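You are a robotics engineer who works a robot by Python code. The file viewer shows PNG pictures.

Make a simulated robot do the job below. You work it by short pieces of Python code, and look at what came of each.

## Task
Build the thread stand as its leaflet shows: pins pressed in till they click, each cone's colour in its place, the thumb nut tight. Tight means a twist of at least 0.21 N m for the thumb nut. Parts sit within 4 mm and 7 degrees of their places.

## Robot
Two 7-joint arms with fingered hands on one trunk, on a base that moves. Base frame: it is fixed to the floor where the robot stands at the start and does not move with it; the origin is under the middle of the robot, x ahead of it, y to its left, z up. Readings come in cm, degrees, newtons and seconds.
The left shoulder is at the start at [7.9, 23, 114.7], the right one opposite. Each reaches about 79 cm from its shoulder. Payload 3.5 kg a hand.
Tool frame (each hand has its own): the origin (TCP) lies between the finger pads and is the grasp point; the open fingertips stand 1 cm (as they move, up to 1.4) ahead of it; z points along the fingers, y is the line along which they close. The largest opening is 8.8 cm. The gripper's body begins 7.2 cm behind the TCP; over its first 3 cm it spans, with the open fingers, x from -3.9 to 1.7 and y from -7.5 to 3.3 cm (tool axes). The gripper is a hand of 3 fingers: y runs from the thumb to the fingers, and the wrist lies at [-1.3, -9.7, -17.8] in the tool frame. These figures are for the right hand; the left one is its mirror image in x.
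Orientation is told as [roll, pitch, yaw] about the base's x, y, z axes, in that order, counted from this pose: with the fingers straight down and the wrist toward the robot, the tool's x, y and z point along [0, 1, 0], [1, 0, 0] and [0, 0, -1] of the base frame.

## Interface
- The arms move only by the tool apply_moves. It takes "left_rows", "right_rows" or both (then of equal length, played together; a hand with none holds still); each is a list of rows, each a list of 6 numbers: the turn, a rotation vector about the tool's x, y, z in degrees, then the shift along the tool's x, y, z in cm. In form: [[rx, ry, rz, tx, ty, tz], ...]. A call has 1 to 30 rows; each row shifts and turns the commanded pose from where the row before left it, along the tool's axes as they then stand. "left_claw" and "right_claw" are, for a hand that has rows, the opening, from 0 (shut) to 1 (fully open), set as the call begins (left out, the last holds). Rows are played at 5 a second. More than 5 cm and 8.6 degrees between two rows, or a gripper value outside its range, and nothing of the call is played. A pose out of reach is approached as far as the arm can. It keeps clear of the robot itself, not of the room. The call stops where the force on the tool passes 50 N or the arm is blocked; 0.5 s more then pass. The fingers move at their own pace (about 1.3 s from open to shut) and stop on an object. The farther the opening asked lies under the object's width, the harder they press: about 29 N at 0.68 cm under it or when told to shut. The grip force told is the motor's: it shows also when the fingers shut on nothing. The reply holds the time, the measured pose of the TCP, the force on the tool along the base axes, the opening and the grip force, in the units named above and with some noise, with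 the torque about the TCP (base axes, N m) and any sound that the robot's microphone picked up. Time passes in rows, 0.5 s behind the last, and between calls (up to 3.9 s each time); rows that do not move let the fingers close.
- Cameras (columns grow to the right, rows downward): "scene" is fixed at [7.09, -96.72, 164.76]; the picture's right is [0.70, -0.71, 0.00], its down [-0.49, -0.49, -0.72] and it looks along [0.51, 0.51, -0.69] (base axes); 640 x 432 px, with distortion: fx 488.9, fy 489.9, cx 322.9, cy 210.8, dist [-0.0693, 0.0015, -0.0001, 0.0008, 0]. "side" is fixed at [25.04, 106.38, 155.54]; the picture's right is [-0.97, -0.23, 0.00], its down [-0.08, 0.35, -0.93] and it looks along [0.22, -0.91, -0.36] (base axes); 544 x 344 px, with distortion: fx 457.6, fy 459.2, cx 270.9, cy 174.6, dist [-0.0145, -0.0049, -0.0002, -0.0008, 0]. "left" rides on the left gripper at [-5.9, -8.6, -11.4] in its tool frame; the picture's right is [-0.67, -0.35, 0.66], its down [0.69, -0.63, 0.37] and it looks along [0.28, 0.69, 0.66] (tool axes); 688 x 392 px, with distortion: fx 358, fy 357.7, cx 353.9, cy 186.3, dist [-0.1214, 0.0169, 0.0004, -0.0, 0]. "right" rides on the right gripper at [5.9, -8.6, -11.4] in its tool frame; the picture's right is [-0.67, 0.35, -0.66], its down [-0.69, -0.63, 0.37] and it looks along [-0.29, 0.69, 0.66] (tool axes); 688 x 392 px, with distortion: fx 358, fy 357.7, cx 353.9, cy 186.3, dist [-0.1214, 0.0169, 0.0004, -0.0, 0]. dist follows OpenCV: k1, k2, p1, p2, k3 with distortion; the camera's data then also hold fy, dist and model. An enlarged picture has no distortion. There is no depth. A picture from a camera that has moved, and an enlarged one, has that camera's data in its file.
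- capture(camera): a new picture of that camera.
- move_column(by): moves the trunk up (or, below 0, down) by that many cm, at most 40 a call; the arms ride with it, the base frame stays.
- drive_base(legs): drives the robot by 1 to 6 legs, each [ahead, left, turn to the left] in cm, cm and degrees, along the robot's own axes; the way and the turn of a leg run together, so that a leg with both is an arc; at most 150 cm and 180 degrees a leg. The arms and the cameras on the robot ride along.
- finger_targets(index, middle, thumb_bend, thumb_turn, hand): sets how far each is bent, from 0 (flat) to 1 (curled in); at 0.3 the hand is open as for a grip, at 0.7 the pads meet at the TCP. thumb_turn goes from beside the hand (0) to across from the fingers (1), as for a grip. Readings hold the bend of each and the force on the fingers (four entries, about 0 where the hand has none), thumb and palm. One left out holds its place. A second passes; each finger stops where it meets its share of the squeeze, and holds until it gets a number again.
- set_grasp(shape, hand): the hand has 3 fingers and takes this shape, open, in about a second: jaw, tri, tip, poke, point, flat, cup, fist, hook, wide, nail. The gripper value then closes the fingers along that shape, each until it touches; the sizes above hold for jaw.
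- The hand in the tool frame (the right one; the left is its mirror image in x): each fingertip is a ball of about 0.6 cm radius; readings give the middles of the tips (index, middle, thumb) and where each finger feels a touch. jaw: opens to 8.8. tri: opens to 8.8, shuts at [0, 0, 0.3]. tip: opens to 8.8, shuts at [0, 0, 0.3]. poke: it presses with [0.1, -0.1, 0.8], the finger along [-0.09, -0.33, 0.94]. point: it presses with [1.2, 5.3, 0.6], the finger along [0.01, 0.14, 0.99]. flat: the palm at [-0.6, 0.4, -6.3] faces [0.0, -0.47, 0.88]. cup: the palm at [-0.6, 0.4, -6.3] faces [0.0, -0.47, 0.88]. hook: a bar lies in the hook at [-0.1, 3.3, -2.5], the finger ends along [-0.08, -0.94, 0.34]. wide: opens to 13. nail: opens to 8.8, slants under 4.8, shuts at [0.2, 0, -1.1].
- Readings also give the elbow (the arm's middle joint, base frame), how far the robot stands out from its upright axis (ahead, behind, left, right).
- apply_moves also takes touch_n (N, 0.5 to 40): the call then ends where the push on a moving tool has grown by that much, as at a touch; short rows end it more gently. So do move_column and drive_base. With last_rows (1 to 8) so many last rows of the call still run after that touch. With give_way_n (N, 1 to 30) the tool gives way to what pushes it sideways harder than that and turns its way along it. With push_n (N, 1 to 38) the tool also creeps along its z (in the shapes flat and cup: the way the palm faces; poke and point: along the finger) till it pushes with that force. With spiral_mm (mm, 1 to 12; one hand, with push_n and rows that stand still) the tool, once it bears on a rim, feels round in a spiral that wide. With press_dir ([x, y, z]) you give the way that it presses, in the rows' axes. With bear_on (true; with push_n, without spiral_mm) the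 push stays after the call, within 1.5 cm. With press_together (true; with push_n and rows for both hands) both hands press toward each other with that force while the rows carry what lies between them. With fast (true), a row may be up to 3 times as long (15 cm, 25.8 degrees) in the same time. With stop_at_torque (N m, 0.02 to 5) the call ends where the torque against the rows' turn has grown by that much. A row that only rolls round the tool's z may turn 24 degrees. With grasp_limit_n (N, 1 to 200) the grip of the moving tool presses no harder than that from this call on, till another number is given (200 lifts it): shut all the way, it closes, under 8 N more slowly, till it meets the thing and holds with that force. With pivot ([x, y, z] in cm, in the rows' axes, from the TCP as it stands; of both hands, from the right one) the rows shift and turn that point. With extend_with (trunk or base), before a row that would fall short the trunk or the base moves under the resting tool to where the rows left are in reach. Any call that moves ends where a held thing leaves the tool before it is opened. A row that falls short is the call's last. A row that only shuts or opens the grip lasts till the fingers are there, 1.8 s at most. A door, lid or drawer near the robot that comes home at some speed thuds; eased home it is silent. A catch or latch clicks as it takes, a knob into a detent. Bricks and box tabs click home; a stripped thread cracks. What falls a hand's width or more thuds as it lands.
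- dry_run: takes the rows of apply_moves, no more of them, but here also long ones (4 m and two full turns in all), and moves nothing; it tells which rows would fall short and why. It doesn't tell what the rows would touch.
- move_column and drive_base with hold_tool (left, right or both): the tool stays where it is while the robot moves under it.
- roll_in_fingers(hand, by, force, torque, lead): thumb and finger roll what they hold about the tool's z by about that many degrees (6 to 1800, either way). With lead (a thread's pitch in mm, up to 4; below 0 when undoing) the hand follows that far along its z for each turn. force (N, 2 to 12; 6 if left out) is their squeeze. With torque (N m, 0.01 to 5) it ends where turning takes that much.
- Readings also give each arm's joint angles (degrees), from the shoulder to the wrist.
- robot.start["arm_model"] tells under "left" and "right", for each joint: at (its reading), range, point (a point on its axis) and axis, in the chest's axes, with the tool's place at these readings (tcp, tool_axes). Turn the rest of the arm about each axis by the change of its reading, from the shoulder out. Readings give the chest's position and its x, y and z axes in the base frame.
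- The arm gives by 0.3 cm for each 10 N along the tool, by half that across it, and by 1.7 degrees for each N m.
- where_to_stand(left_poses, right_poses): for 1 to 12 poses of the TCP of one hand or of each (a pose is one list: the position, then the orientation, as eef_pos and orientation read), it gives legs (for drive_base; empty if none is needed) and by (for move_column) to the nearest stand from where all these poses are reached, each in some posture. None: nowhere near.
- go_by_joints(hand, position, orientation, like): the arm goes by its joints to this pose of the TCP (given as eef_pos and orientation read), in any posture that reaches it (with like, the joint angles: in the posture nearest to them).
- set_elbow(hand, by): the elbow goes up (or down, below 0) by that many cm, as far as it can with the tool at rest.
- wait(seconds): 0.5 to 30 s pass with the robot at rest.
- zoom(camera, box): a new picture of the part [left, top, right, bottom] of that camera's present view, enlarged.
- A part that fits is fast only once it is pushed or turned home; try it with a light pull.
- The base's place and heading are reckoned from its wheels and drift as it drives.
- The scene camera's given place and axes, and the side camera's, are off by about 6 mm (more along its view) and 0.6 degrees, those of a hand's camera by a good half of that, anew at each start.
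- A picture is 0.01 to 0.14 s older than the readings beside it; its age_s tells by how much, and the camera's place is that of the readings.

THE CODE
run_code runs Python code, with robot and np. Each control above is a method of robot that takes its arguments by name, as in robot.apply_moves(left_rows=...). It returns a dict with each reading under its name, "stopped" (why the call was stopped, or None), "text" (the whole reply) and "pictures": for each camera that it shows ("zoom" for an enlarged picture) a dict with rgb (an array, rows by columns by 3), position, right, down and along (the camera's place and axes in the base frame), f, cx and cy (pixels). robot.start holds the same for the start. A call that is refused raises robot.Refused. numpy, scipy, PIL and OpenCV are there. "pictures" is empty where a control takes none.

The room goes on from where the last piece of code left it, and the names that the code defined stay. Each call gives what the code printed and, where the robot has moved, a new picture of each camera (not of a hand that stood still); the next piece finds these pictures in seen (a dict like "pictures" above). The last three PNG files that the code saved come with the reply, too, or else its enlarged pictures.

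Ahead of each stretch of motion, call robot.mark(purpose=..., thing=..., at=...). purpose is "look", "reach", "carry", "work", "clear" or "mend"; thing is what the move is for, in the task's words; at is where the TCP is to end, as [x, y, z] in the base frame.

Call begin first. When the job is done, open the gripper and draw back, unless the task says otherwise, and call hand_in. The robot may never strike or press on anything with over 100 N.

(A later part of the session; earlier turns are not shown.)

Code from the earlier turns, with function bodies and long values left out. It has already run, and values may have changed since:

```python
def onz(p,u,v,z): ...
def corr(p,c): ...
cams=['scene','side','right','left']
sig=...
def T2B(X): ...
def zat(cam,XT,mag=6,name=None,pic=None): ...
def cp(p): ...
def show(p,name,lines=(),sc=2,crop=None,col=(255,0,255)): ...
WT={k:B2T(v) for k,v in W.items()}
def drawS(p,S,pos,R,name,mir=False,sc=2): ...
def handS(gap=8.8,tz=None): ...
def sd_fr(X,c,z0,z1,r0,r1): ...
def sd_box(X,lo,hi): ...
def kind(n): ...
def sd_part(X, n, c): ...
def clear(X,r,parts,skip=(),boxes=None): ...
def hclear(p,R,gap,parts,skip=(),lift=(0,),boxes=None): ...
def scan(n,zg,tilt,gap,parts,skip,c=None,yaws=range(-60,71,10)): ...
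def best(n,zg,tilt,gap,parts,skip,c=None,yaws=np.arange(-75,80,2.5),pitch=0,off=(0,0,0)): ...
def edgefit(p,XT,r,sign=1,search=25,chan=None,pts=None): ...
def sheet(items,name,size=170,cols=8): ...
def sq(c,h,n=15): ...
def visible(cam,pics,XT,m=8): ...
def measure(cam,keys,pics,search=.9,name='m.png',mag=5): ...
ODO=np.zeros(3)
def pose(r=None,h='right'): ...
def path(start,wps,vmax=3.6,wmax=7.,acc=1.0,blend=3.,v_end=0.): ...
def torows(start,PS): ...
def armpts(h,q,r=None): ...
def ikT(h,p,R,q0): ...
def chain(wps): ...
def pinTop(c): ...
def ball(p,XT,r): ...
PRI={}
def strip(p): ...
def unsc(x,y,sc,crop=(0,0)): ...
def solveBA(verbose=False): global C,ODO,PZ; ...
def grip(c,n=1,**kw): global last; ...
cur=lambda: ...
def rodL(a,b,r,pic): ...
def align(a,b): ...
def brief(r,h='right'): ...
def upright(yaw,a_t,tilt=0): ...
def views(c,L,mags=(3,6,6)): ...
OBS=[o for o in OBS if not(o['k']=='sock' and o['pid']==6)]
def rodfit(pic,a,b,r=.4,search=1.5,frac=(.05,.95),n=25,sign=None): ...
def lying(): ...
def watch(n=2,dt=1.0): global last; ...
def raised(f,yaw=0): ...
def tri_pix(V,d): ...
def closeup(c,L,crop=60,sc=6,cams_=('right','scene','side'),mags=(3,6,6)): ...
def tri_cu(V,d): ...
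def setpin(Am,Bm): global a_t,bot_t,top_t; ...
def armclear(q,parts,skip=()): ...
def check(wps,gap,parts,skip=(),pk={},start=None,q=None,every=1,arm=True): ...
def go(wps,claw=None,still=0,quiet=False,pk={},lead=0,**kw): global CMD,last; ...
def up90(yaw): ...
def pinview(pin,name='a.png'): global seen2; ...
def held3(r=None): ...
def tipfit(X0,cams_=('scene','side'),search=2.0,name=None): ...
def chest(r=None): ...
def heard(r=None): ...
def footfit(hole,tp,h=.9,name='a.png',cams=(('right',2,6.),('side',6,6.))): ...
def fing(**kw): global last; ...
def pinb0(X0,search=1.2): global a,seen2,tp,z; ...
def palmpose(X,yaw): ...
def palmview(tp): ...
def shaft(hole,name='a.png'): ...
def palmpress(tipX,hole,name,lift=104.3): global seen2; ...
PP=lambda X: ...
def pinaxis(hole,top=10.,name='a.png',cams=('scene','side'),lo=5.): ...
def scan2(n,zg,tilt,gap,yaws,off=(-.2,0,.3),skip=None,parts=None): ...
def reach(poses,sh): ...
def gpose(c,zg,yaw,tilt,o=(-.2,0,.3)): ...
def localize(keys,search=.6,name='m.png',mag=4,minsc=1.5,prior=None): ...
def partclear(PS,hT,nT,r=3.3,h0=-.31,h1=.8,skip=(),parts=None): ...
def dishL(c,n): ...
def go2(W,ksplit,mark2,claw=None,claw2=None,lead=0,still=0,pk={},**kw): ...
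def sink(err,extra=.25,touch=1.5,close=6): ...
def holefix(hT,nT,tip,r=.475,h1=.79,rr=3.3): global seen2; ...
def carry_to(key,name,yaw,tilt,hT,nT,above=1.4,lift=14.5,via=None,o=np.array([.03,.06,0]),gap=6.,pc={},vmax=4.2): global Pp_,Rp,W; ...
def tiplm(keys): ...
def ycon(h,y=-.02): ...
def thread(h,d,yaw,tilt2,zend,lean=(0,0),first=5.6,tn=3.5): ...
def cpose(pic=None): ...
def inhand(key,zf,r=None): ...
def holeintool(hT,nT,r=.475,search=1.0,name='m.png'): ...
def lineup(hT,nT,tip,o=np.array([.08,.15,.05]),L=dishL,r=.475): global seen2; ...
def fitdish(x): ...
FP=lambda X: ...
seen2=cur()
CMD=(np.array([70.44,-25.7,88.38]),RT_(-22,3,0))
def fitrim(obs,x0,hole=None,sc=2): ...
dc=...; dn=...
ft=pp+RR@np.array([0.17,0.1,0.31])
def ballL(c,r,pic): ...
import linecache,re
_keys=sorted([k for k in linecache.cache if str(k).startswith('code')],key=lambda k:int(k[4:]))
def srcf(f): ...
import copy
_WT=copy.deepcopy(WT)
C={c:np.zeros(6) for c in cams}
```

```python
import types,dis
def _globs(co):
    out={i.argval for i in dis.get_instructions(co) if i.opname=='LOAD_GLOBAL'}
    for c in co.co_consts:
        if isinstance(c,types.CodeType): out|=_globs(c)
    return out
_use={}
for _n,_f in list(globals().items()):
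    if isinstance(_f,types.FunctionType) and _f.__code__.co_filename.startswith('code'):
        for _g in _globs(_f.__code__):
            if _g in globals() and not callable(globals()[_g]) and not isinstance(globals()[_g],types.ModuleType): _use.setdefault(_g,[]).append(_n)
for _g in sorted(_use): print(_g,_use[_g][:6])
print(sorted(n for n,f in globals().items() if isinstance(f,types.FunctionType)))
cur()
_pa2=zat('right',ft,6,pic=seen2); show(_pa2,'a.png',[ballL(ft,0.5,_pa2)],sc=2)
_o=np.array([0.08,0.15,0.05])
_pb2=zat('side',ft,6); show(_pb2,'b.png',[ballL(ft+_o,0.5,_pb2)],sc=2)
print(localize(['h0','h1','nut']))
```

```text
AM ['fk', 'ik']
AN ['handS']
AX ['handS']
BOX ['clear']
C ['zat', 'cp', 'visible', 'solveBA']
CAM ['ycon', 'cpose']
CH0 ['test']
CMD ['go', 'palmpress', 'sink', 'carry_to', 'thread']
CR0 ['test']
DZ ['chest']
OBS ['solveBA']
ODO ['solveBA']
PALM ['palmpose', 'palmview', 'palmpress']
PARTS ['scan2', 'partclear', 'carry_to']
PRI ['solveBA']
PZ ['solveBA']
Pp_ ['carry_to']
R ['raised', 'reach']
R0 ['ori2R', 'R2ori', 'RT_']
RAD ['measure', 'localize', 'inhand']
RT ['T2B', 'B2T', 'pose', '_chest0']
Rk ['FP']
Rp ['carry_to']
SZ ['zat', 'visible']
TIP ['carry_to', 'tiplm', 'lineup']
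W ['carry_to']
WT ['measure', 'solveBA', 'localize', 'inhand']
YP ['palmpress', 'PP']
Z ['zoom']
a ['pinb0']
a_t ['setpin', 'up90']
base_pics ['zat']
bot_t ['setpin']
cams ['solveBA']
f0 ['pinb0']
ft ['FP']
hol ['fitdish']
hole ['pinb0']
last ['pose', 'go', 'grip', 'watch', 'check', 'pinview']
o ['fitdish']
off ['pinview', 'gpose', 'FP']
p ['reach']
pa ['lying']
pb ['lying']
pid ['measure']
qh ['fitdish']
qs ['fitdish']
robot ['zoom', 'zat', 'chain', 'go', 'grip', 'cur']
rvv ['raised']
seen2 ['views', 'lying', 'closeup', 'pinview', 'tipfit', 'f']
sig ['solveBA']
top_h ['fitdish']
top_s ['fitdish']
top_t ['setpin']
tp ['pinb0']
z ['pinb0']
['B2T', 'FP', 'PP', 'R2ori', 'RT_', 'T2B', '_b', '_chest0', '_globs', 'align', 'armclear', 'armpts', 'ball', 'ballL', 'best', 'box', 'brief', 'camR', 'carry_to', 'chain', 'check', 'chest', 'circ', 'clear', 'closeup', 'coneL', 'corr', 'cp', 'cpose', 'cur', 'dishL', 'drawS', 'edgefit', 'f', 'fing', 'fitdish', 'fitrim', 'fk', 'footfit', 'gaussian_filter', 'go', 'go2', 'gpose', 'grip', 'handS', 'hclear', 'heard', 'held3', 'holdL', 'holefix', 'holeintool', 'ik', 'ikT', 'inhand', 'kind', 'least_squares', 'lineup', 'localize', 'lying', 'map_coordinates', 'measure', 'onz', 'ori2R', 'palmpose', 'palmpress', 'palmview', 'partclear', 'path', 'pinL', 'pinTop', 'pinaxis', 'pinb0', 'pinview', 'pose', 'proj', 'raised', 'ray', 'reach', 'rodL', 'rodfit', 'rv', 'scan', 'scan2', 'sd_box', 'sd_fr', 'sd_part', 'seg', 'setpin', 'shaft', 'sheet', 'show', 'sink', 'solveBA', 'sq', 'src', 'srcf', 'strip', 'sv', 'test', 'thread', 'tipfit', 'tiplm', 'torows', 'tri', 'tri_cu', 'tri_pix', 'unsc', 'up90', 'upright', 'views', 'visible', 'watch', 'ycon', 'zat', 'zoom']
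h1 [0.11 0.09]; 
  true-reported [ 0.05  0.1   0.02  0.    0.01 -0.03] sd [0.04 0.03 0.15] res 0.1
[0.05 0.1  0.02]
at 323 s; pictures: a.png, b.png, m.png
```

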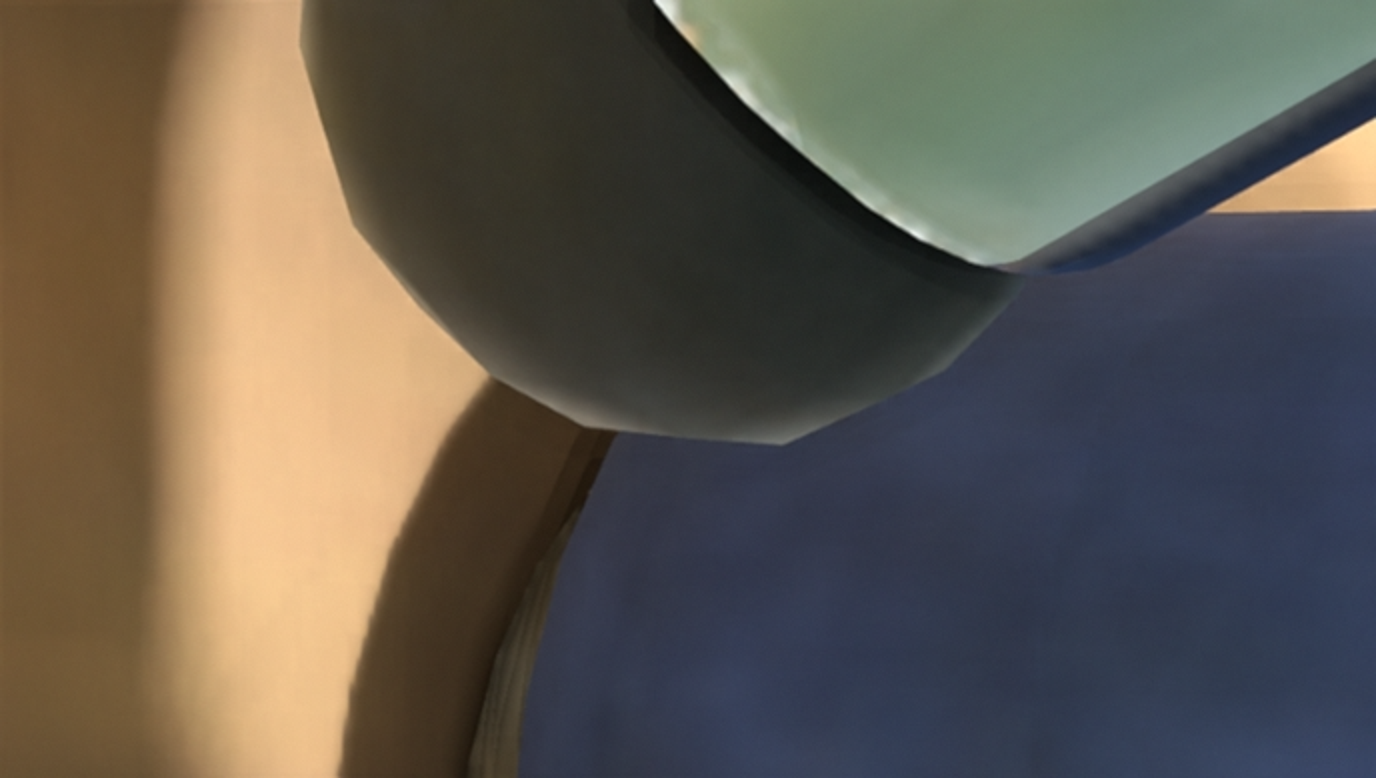

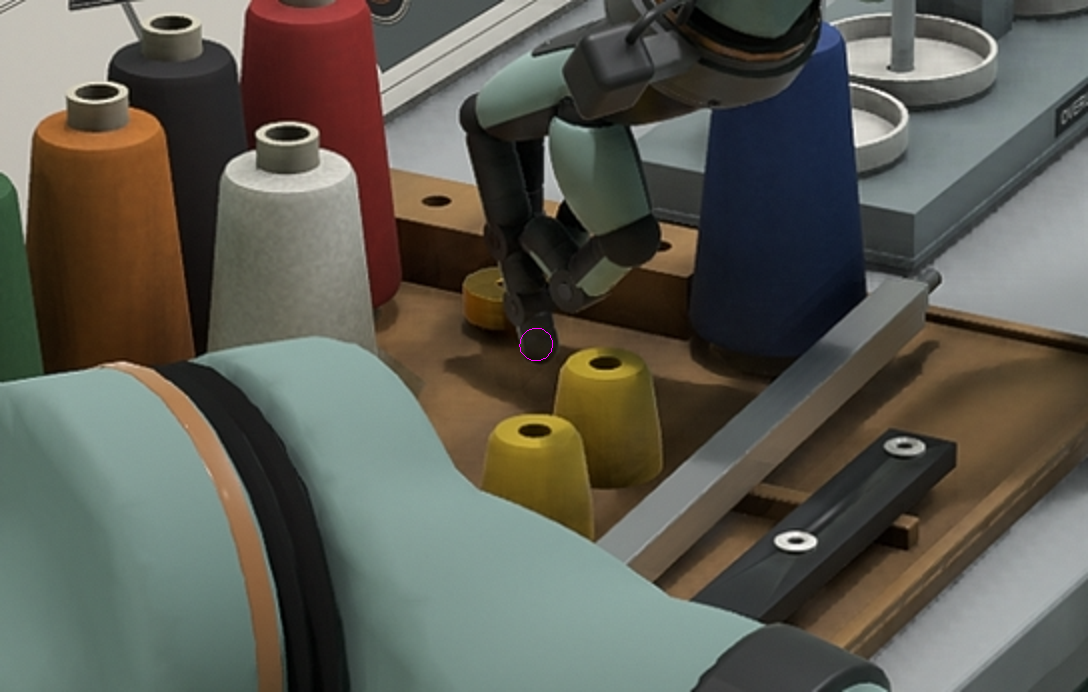

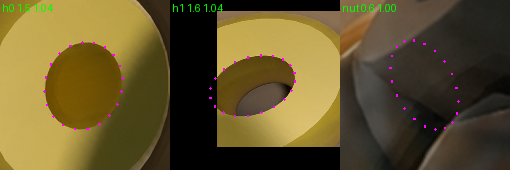

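```python
FT=np.array([0.17,0.1,0.31]); OO=np.array([0.06,0.12,0.03])
def tiptrue():
    p,R=cpose(); return p+R@FT+OO
def mend1():
    d=CMD[0]-tiptrue(); az=np.array([dn[0],dn[1],0.]); az/=np.linalg.norm(az)
    tgt=np.r_[(dc+az*2.05)[:2],88.8]; via=np.r_[(dc+az*4.2)[:2],89.2]
    robot.mark(purpose='mend',thing='fourth dish',at=list(T2B(tgt+d)))
    go([(via+d,CMD[1],1.5),(tgt+d,CMD[1],1.0)],touch_n=2.5)
    print('tip',tiptrue(),'wanted',tgt)
mend1()
seen2=cur()
_t=tiptrue()
_z=zat('right',(dc+_t)/2,1.8,pic=seen2); show(_z,'a.png',[l-OO for l in dishL(dc,dn)]+[ballL(_t-OO,.5,_z)],sc=2)
_z2=zat('scene',(dc+_t)/2,6,pic=seen2); show(_z2,'b.png',list(dishL(dc,dn))+[ballL(_t,.5,_z2)],sc=2)
```

```text
rows 6 miss [0.26 0.   0.01] [-0.1 -0.2 -0.1]
t 325.1 stop None | T [ 74.29 -22.08  89.  ] ori [  3.   -0.2 -22.1] F [0.2 0.3 0. ] M [-0.03  0.    0.01] gap 0.0 grip 0.0 
   tips [[0.17, 0.1, 0.31], [-0.74, -0.36, -3.93], [0.47, -0.17, -3.38]] ff [0.0, 0.0, 0.0, 0.1, 0.0, 0.1] 
   q [52.7, 48.9, -56.0, 103.5, 59.9, -99.4, 115.9] elbow [ 48. -44. 108.] chest z 119.84
   touch None meanF None
tip [ 74.53 -21.88  88.62] wanted [ 74.25 -21.81  88.8 ]
at 325 s; pictures: scene, right, side, a.png, b.png
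```

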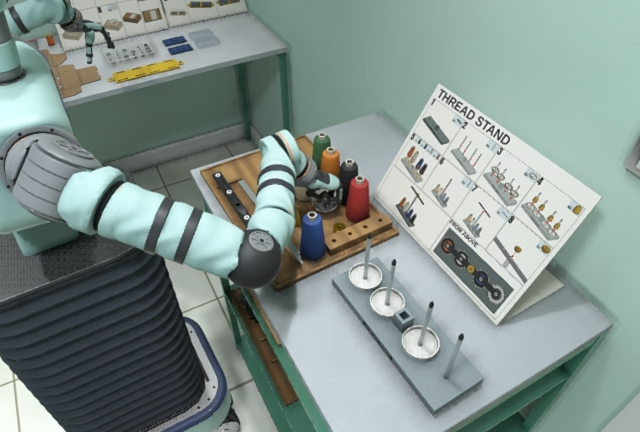

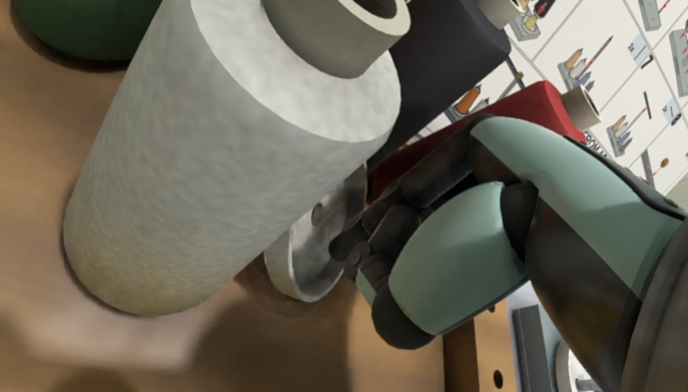

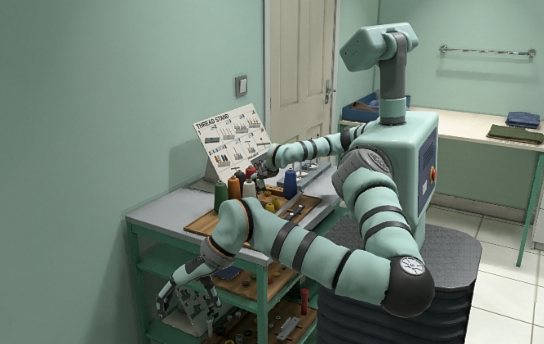

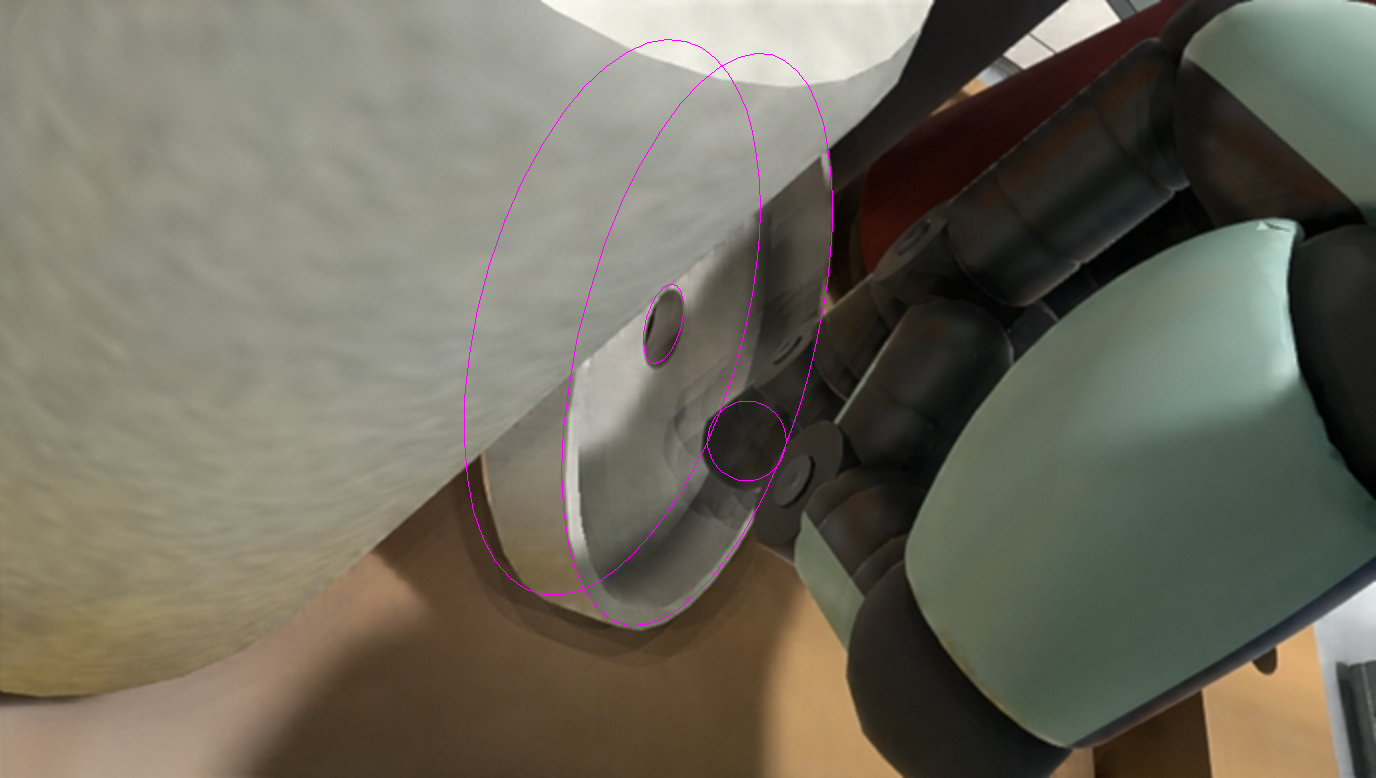

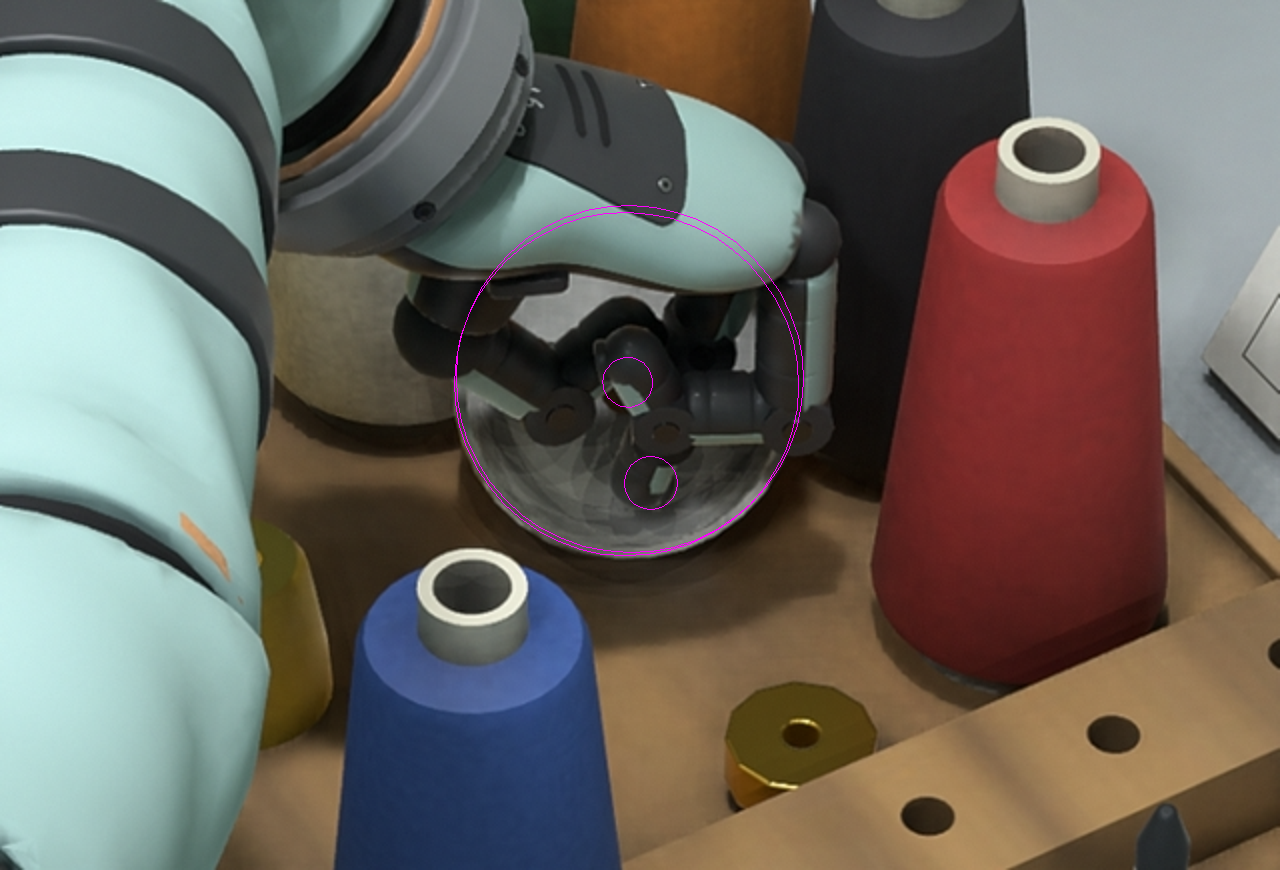

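```python
def mend2():
    az=np.array([dn[0],dn[1],0.]); az/=np.linalg.norm(az)
    t=tiptrue(); tgt=np.r_[(dc+az*2.18)[:2],88.06]
    go([(CMD[0]+tgt-t,CMD[1],0.35)],touch_n=1.5)
    print('tip',tiptrue(),'wanted',tgt)
mend2()
seen2=cur()
_t=tiptrue()
_z=zat('right',(dc+_t)/2,1.8,pic=seen2); show(_z,'a.png',[l-OO for l in dishL(dc,dn)]+[ballL(_t-OO,.5,_z)],sc=2)
_z2=zat('scene',(dc+_t)/2,6,pic=seen2); show(_z2,'b.png',list(dishL(dc,dn))+[ballL(_t,.5,_z2)],sc=2)
```

```text
rows 2 miss [ 0.02  0.15 -0.08] [-0.1 -0.1 -0. ]
t 326.5 stop stopped in row 2 (right hand): the force on the tool changed by as much as was asked; the commanded pose now lies on the row's line, as far along as the tool got | T [ 73.77 -21.98  88.36] ori [  3.   -0.2 -22.1] F [0.2 2.  1.4] M [ 0.01 -0.02  0.02] gap 0.0 grip 0.1 
   tips [[0.17, 0.1, 0.31], [-0.74, -0.36, -3.93], [0.47, -0.17, -3.38]] ff [1.5, 0.0, 0.0, 0.0, 0.0, 0.0] 
   q [51.8, 48.9, -56.3, 104.0, 59.0, -99.1, 116.3] elbow [ 47. -44. 107.] chest z 119.85
   >> stopped in row 2 (right hand): the force on the tool changed by as much as was asked; the commanded pose now lies on the row's line, as far along as the tool got
   touch [[0.09, 0.26, 0.9], None, None] meanF None
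tip [ 74.06 -21.82  88.07] wanted [ 74.19 -21.93  88.06]
at 326 s; pictures: scene, right, side, a.png, b.png
```

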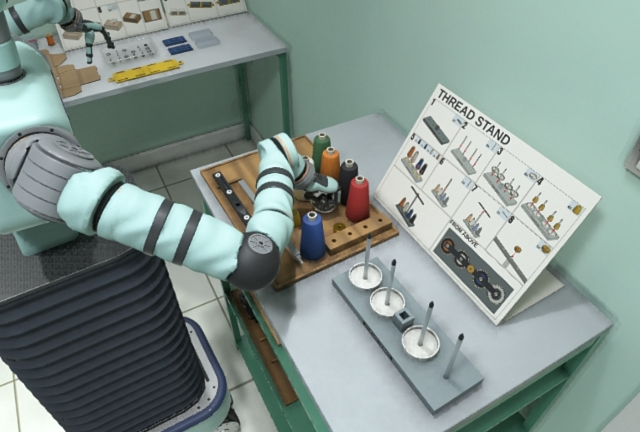

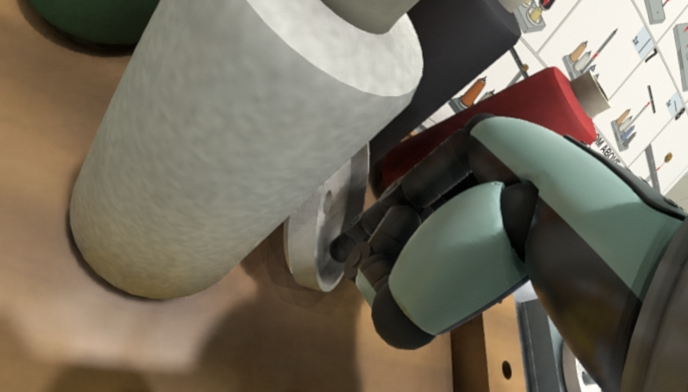

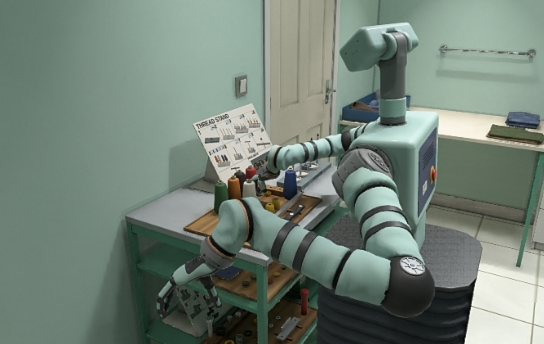

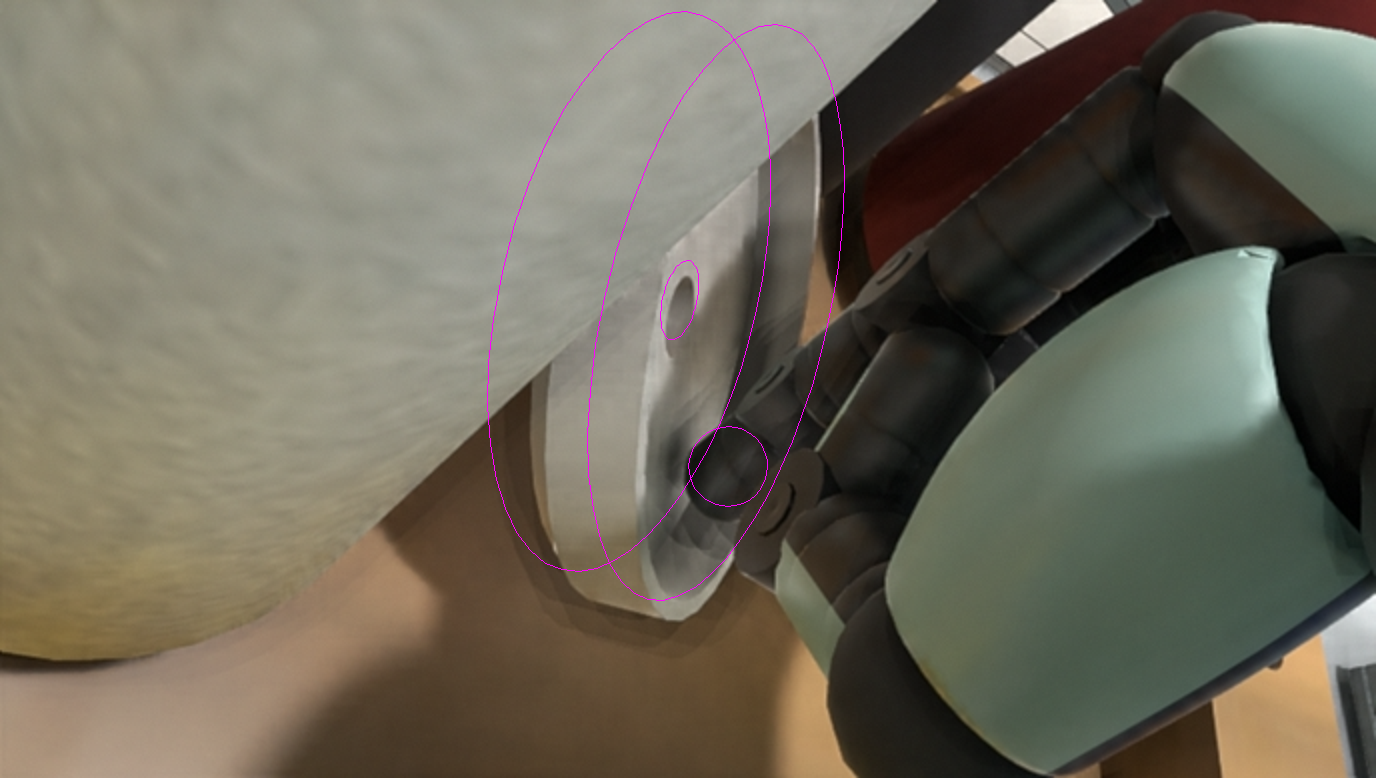

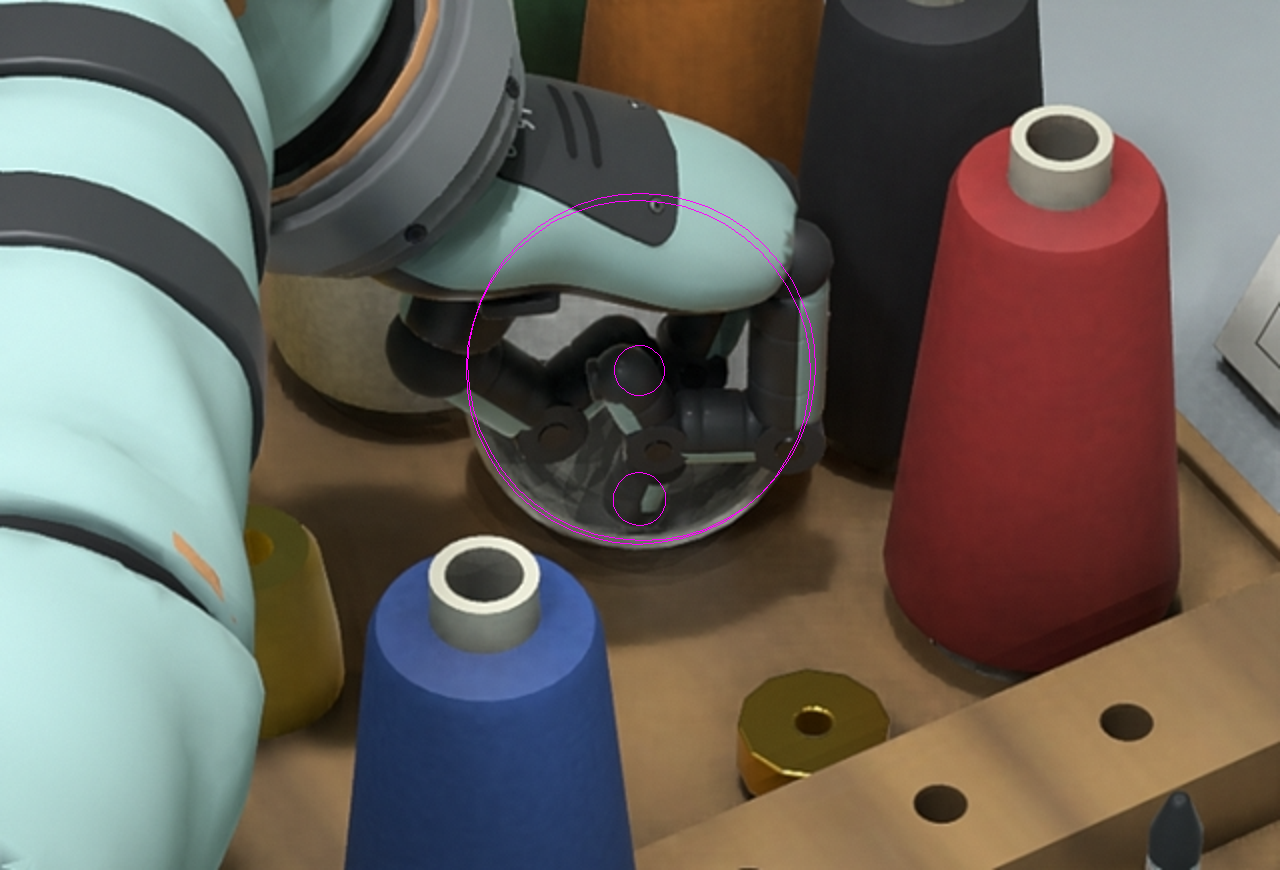

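```python
def mend3():
    az=np.array([dn[0],dn[1],0.]); az/=np.linalg.norm(az)
    a=CMD[0]+[0,0,0.07]; b=a+az*1.3
    robot.mark(purpose='mend',thing='fourth dish',at=list(T2B(b)))
    go([(a+az*0.03,CMD[1],0.2,0.01),(b,CMD[1],0.35)],touch_n=3)
    print('tip',tiptrue())
mend3()
seen2=cur()
_t=tiptrue()
_z=zat('right',(dc+_t)/2,1.8,pic=seen2); show(_z,'a.png',[l-OO for l in dishL(dc,dn)]+[ballL(_t-OO,.6,_z)],sc=2)
_z2=zat('scene',(dc+_t)/2,6,pic=seen2); show(_z2,'b.png',list(dishL(dc,dn))+[ballL(_t,.6,_z2)],sc=2)
```

```text
rows 5 miss [0.12 0.02 0.07] [0.2 0.  0. ]
t 327.8 stop None | T [ 73.31 -23.12  88.5 ] ori [  3.2  -0.1 -22.1] F [ 0.2  0.3 -0.2] M [-0.01 -0.    0.01] gap 0.0 grip 0.0 
   tips [[0.23, -0.01, 0.18], [-0.74, -0.36, -3.93], [0.47, -0.17, -3.38]] ff [0.2, 0.1, 0.1, 0.0, 0.0, 0.1] 
   q [50.7, 51.1, -55.7, 105.9, 59.1, -98.4, 115.9] elbow [ 47. -45. 108.] chest z 119.85
   touch None meanF None
tip [ 73.52 -22.91  88.14]
at 328 s; pictures: scene, right, side, a.png, b.png
```

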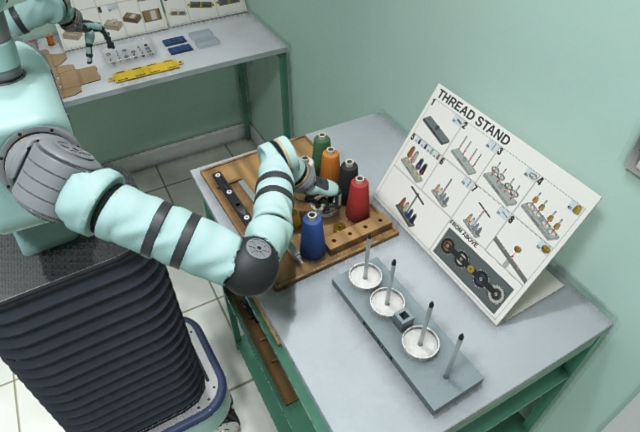

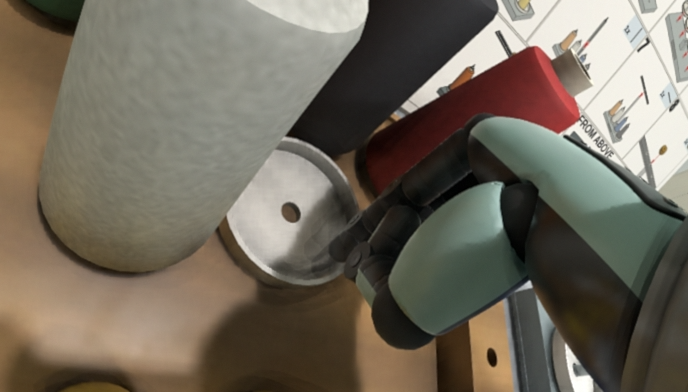

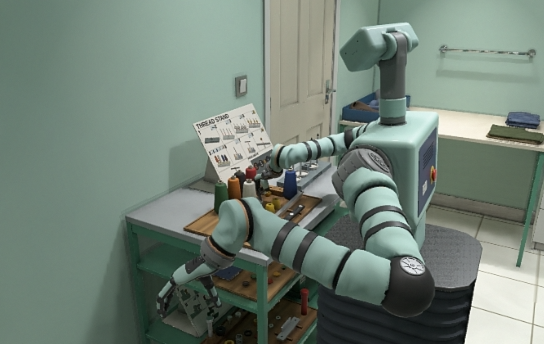

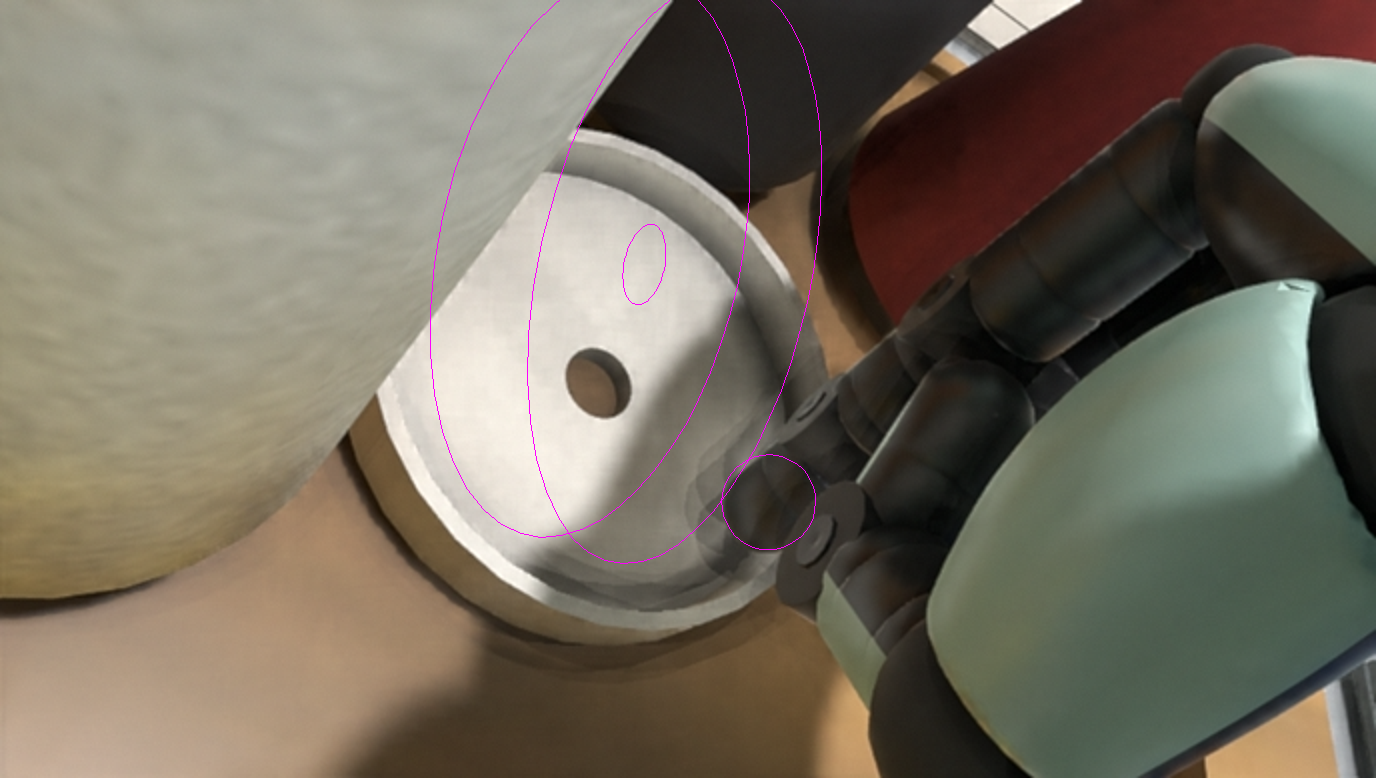

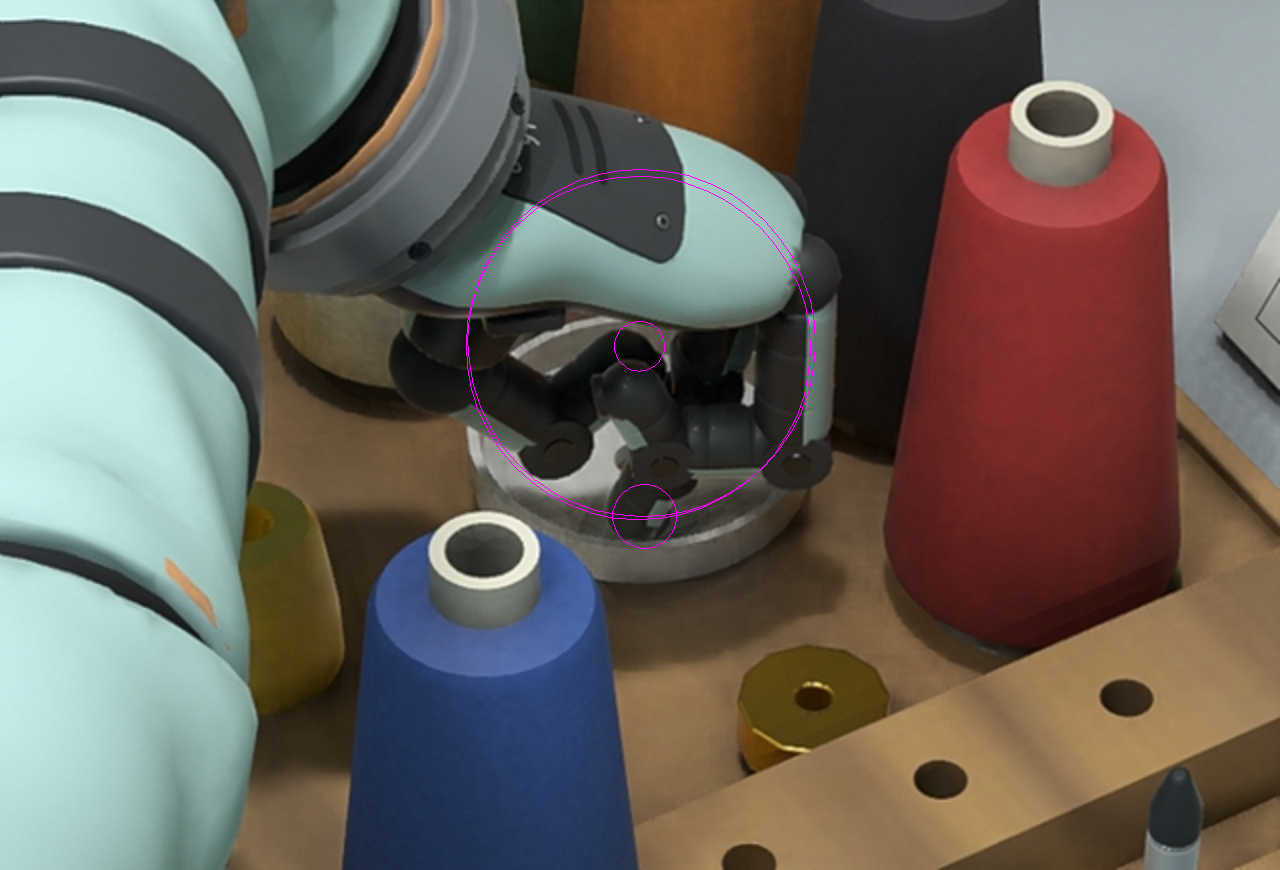

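```python
for f_ in [scan2,best,gpose,sink,carry_to,lineup,thread,inhand,holeintool,hclear,check,partclear,grip,path,onz]: srcf(f_)
```

```text
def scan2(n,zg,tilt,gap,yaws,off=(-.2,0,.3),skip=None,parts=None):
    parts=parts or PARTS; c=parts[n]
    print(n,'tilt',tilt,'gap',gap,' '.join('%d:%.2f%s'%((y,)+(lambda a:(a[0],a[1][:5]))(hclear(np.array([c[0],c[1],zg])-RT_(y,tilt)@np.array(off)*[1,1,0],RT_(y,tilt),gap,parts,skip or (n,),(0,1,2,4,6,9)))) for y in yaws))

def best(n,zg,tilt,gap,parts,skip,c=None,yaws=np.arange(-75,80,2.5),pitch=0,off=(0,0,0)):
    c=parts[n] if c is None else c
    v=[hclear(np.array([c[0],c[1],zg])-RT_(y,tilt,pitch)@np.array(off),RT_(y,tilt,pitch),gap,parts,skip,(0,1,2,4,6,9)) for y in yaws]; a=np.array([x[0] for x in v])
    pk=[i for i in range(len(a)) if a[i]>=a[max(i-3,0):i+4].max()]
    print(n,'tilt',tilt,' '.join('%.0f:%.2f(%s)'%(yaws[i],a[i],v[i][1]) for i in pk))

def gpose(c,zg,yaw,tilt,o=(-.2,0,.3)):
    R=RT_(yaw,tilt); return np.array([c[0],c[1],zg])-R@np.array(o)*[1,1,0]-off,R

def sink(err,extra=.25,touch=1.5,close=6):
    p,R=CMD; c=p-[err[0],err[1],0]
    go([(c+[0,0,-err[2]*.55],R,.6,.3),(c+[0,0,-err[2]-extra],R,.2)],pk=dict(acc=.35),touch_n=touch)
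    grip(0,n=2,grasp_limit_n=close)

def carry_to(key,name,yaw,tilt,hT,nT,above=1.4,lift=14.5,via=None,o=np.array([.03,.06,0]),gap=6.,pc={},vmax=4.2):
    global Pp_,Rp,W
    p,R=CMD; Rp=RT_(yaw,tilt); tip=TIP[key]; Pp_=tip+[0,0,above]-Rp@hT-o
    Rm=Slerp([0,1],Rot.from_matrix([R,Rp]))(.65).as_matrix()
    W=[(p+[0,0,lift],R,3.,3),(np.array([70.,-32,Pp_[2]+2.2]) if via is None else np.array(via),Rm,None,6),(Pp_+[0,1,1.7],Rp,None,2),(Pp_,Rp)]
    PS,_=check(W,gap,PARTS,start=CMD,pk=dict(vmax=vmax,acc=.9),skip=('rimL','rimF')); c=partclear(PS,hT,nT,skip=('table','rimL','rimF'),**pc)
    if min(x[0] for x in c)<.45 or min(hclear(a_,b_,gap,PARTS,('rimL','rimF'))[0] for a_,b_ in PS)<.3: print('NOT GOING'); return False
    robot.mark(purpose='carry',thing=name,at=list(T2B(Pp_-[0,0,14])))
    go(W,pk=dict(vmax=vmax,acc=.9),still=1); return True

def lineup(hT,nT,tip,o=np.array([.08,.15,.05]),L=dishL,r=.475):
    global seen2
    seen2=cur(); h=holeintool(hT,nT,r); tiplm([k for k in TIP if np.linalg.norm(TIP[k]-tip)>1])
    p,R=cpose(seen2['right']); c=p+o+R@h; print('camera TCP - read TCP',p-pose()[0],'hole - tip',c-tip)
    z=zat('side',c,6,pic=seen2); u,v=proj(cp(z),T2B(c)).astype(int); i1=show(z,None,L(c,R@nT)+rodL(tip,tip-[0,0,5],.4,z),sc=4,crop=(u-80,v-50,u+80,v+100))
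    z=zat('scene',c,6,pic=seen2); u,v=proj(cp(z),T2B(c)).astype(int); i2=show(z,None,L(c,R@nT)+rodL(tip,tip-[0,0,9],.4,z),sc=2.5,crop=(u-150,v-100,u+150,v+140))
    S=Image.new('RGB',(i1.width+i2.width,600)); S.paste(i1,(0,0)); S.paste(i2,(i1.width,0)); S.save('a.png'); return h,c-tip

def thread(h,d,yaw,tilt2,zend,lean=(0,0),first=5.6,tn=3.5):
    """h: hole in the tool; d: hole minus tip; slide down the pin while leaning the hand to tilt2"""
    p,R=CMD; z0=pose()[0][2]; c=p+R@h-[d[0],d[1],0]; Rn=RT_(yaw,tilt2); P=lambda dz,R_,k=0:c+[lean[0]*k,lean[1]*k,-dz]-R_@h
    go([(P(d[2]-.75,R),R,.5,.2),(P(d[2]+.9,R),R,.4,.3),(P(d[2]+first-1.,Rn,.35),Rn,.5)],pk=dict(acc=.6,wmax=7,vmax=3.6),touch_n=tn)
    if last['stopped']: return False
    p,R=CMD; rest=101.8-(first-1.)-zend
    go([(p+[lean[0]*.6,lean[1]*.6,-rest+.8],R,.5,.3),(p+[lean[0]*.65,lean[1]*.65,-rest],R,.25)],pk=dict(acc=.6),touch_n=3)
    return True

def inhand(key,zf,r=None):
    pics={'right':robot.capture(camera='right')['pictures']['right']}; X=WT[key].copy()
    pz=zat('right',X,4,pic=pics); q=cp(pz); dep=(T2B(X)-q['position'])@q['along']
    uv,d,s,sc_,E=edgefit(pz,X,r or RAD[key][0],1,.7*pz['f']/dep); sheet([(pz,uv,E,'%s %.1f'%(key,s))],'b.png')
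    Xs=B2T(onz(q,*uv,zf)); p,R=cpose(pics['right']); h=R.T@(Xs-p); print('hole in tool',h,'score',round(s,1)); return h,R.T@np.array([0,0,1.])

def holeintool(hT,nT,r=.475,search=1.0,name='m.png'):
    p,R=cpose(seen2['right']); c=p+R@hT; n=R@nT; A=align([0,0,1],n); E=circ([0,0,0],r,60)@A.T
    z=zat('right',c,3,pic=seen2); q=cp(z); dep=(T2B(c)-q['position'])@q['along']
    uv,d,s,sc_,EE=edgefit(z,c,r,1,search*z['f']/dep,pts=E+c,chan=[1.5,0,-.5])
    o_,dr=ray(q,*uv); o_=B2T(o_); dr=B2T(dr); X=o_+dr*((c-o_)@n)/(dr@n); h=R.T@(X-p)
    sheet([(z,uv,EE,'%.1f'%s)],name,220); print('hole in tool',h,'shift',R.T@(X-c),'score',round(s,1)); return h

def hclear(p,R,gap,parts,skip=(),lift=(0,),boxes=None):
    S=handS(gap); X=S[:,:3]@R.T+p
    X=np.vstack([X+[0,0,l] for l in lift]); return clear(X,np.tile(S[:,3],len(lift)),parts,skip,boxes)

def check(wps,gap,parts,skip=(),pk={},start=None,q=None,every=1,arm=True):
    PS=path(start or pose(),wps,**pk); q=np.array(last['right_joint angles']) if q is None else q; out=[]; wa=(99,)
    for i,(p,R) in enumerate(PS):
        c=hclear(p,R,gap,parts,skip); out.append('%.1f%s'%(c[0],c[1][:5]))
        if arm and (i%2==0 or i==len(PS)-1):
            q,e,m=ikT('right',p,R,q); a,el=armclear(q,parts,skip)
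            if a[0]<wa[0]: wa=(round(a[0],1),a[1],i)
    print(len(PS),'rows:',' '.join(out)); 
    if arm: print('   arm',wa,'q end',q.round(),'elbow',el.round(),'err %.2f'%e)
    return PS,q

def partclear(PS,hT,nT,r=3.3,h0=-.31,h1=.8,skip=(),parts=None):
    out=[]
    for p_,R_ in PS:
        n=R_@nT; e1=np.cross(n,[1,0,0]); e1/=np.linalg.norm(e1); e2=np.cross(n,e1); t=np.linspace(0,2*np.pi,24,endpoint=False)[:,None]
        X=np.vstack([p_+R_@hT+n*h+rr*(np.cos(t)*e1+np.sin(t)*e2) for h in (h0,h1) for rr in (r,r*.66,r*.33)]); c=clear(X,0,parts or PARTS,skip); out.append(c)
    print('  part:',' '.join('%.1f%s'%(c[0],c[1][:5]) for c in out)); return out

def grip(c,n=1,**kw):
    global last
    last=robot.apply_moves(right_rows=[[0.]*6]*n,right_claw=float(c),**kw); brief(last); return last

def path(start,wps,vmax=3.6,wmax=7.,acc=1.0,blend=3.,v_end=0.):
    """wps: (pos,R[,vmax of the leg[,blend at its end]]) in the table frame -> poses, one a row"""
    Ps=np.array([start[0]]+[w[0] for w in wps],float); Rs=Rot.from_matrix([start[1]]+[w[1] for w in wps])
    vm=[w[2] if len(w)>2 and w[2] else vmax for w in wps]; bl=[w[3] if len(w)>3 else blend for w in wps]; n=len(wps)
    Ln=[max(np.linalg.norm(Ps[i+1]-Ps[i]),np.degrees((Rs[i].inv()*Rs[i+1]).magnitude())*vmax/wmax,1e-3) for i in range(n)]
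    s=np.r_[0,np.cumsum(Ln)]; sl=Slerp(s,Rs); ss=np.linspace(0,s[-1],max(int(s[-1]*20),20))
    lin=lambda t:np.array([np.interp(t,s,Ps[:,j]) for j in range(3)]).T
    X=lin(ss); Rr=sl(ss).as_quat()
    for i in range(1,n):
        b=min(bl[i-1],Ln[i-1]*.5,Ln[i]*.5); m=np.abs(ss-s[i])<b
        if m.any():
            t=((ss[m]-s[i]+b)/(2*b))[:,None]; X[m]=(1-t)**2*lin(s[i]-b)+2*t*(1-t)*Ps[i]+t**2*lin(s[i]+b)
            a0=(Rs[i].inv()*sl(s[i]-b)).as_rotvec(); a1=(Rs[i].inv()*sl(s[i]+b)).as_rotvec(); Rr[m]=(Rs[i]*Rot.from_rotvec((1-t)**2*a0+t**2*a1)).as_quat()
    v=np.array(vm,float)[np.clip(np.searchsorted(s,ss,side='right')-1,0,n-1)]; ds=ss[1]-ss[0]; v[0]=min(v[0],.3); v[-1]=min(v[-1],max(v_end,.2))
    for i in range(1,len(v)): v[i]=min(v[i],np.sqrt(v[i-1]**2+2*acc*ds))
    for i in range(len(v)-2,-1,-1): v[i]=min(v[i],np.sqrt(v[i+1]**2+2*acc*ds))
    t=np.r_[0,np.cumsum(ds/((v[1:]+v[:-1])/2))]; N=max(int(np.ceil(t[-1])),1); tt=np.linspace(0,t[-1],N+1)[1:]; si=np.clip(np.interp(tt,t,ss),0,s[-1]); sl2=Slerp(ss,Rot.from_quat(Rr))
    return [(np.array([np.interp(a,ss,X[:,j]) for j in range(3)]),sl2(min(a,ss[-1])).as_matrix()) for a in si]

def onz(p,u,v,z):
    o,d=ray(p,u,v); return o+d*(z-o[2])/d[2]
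at 328 s; pictures: none, as the robot has not moved
```

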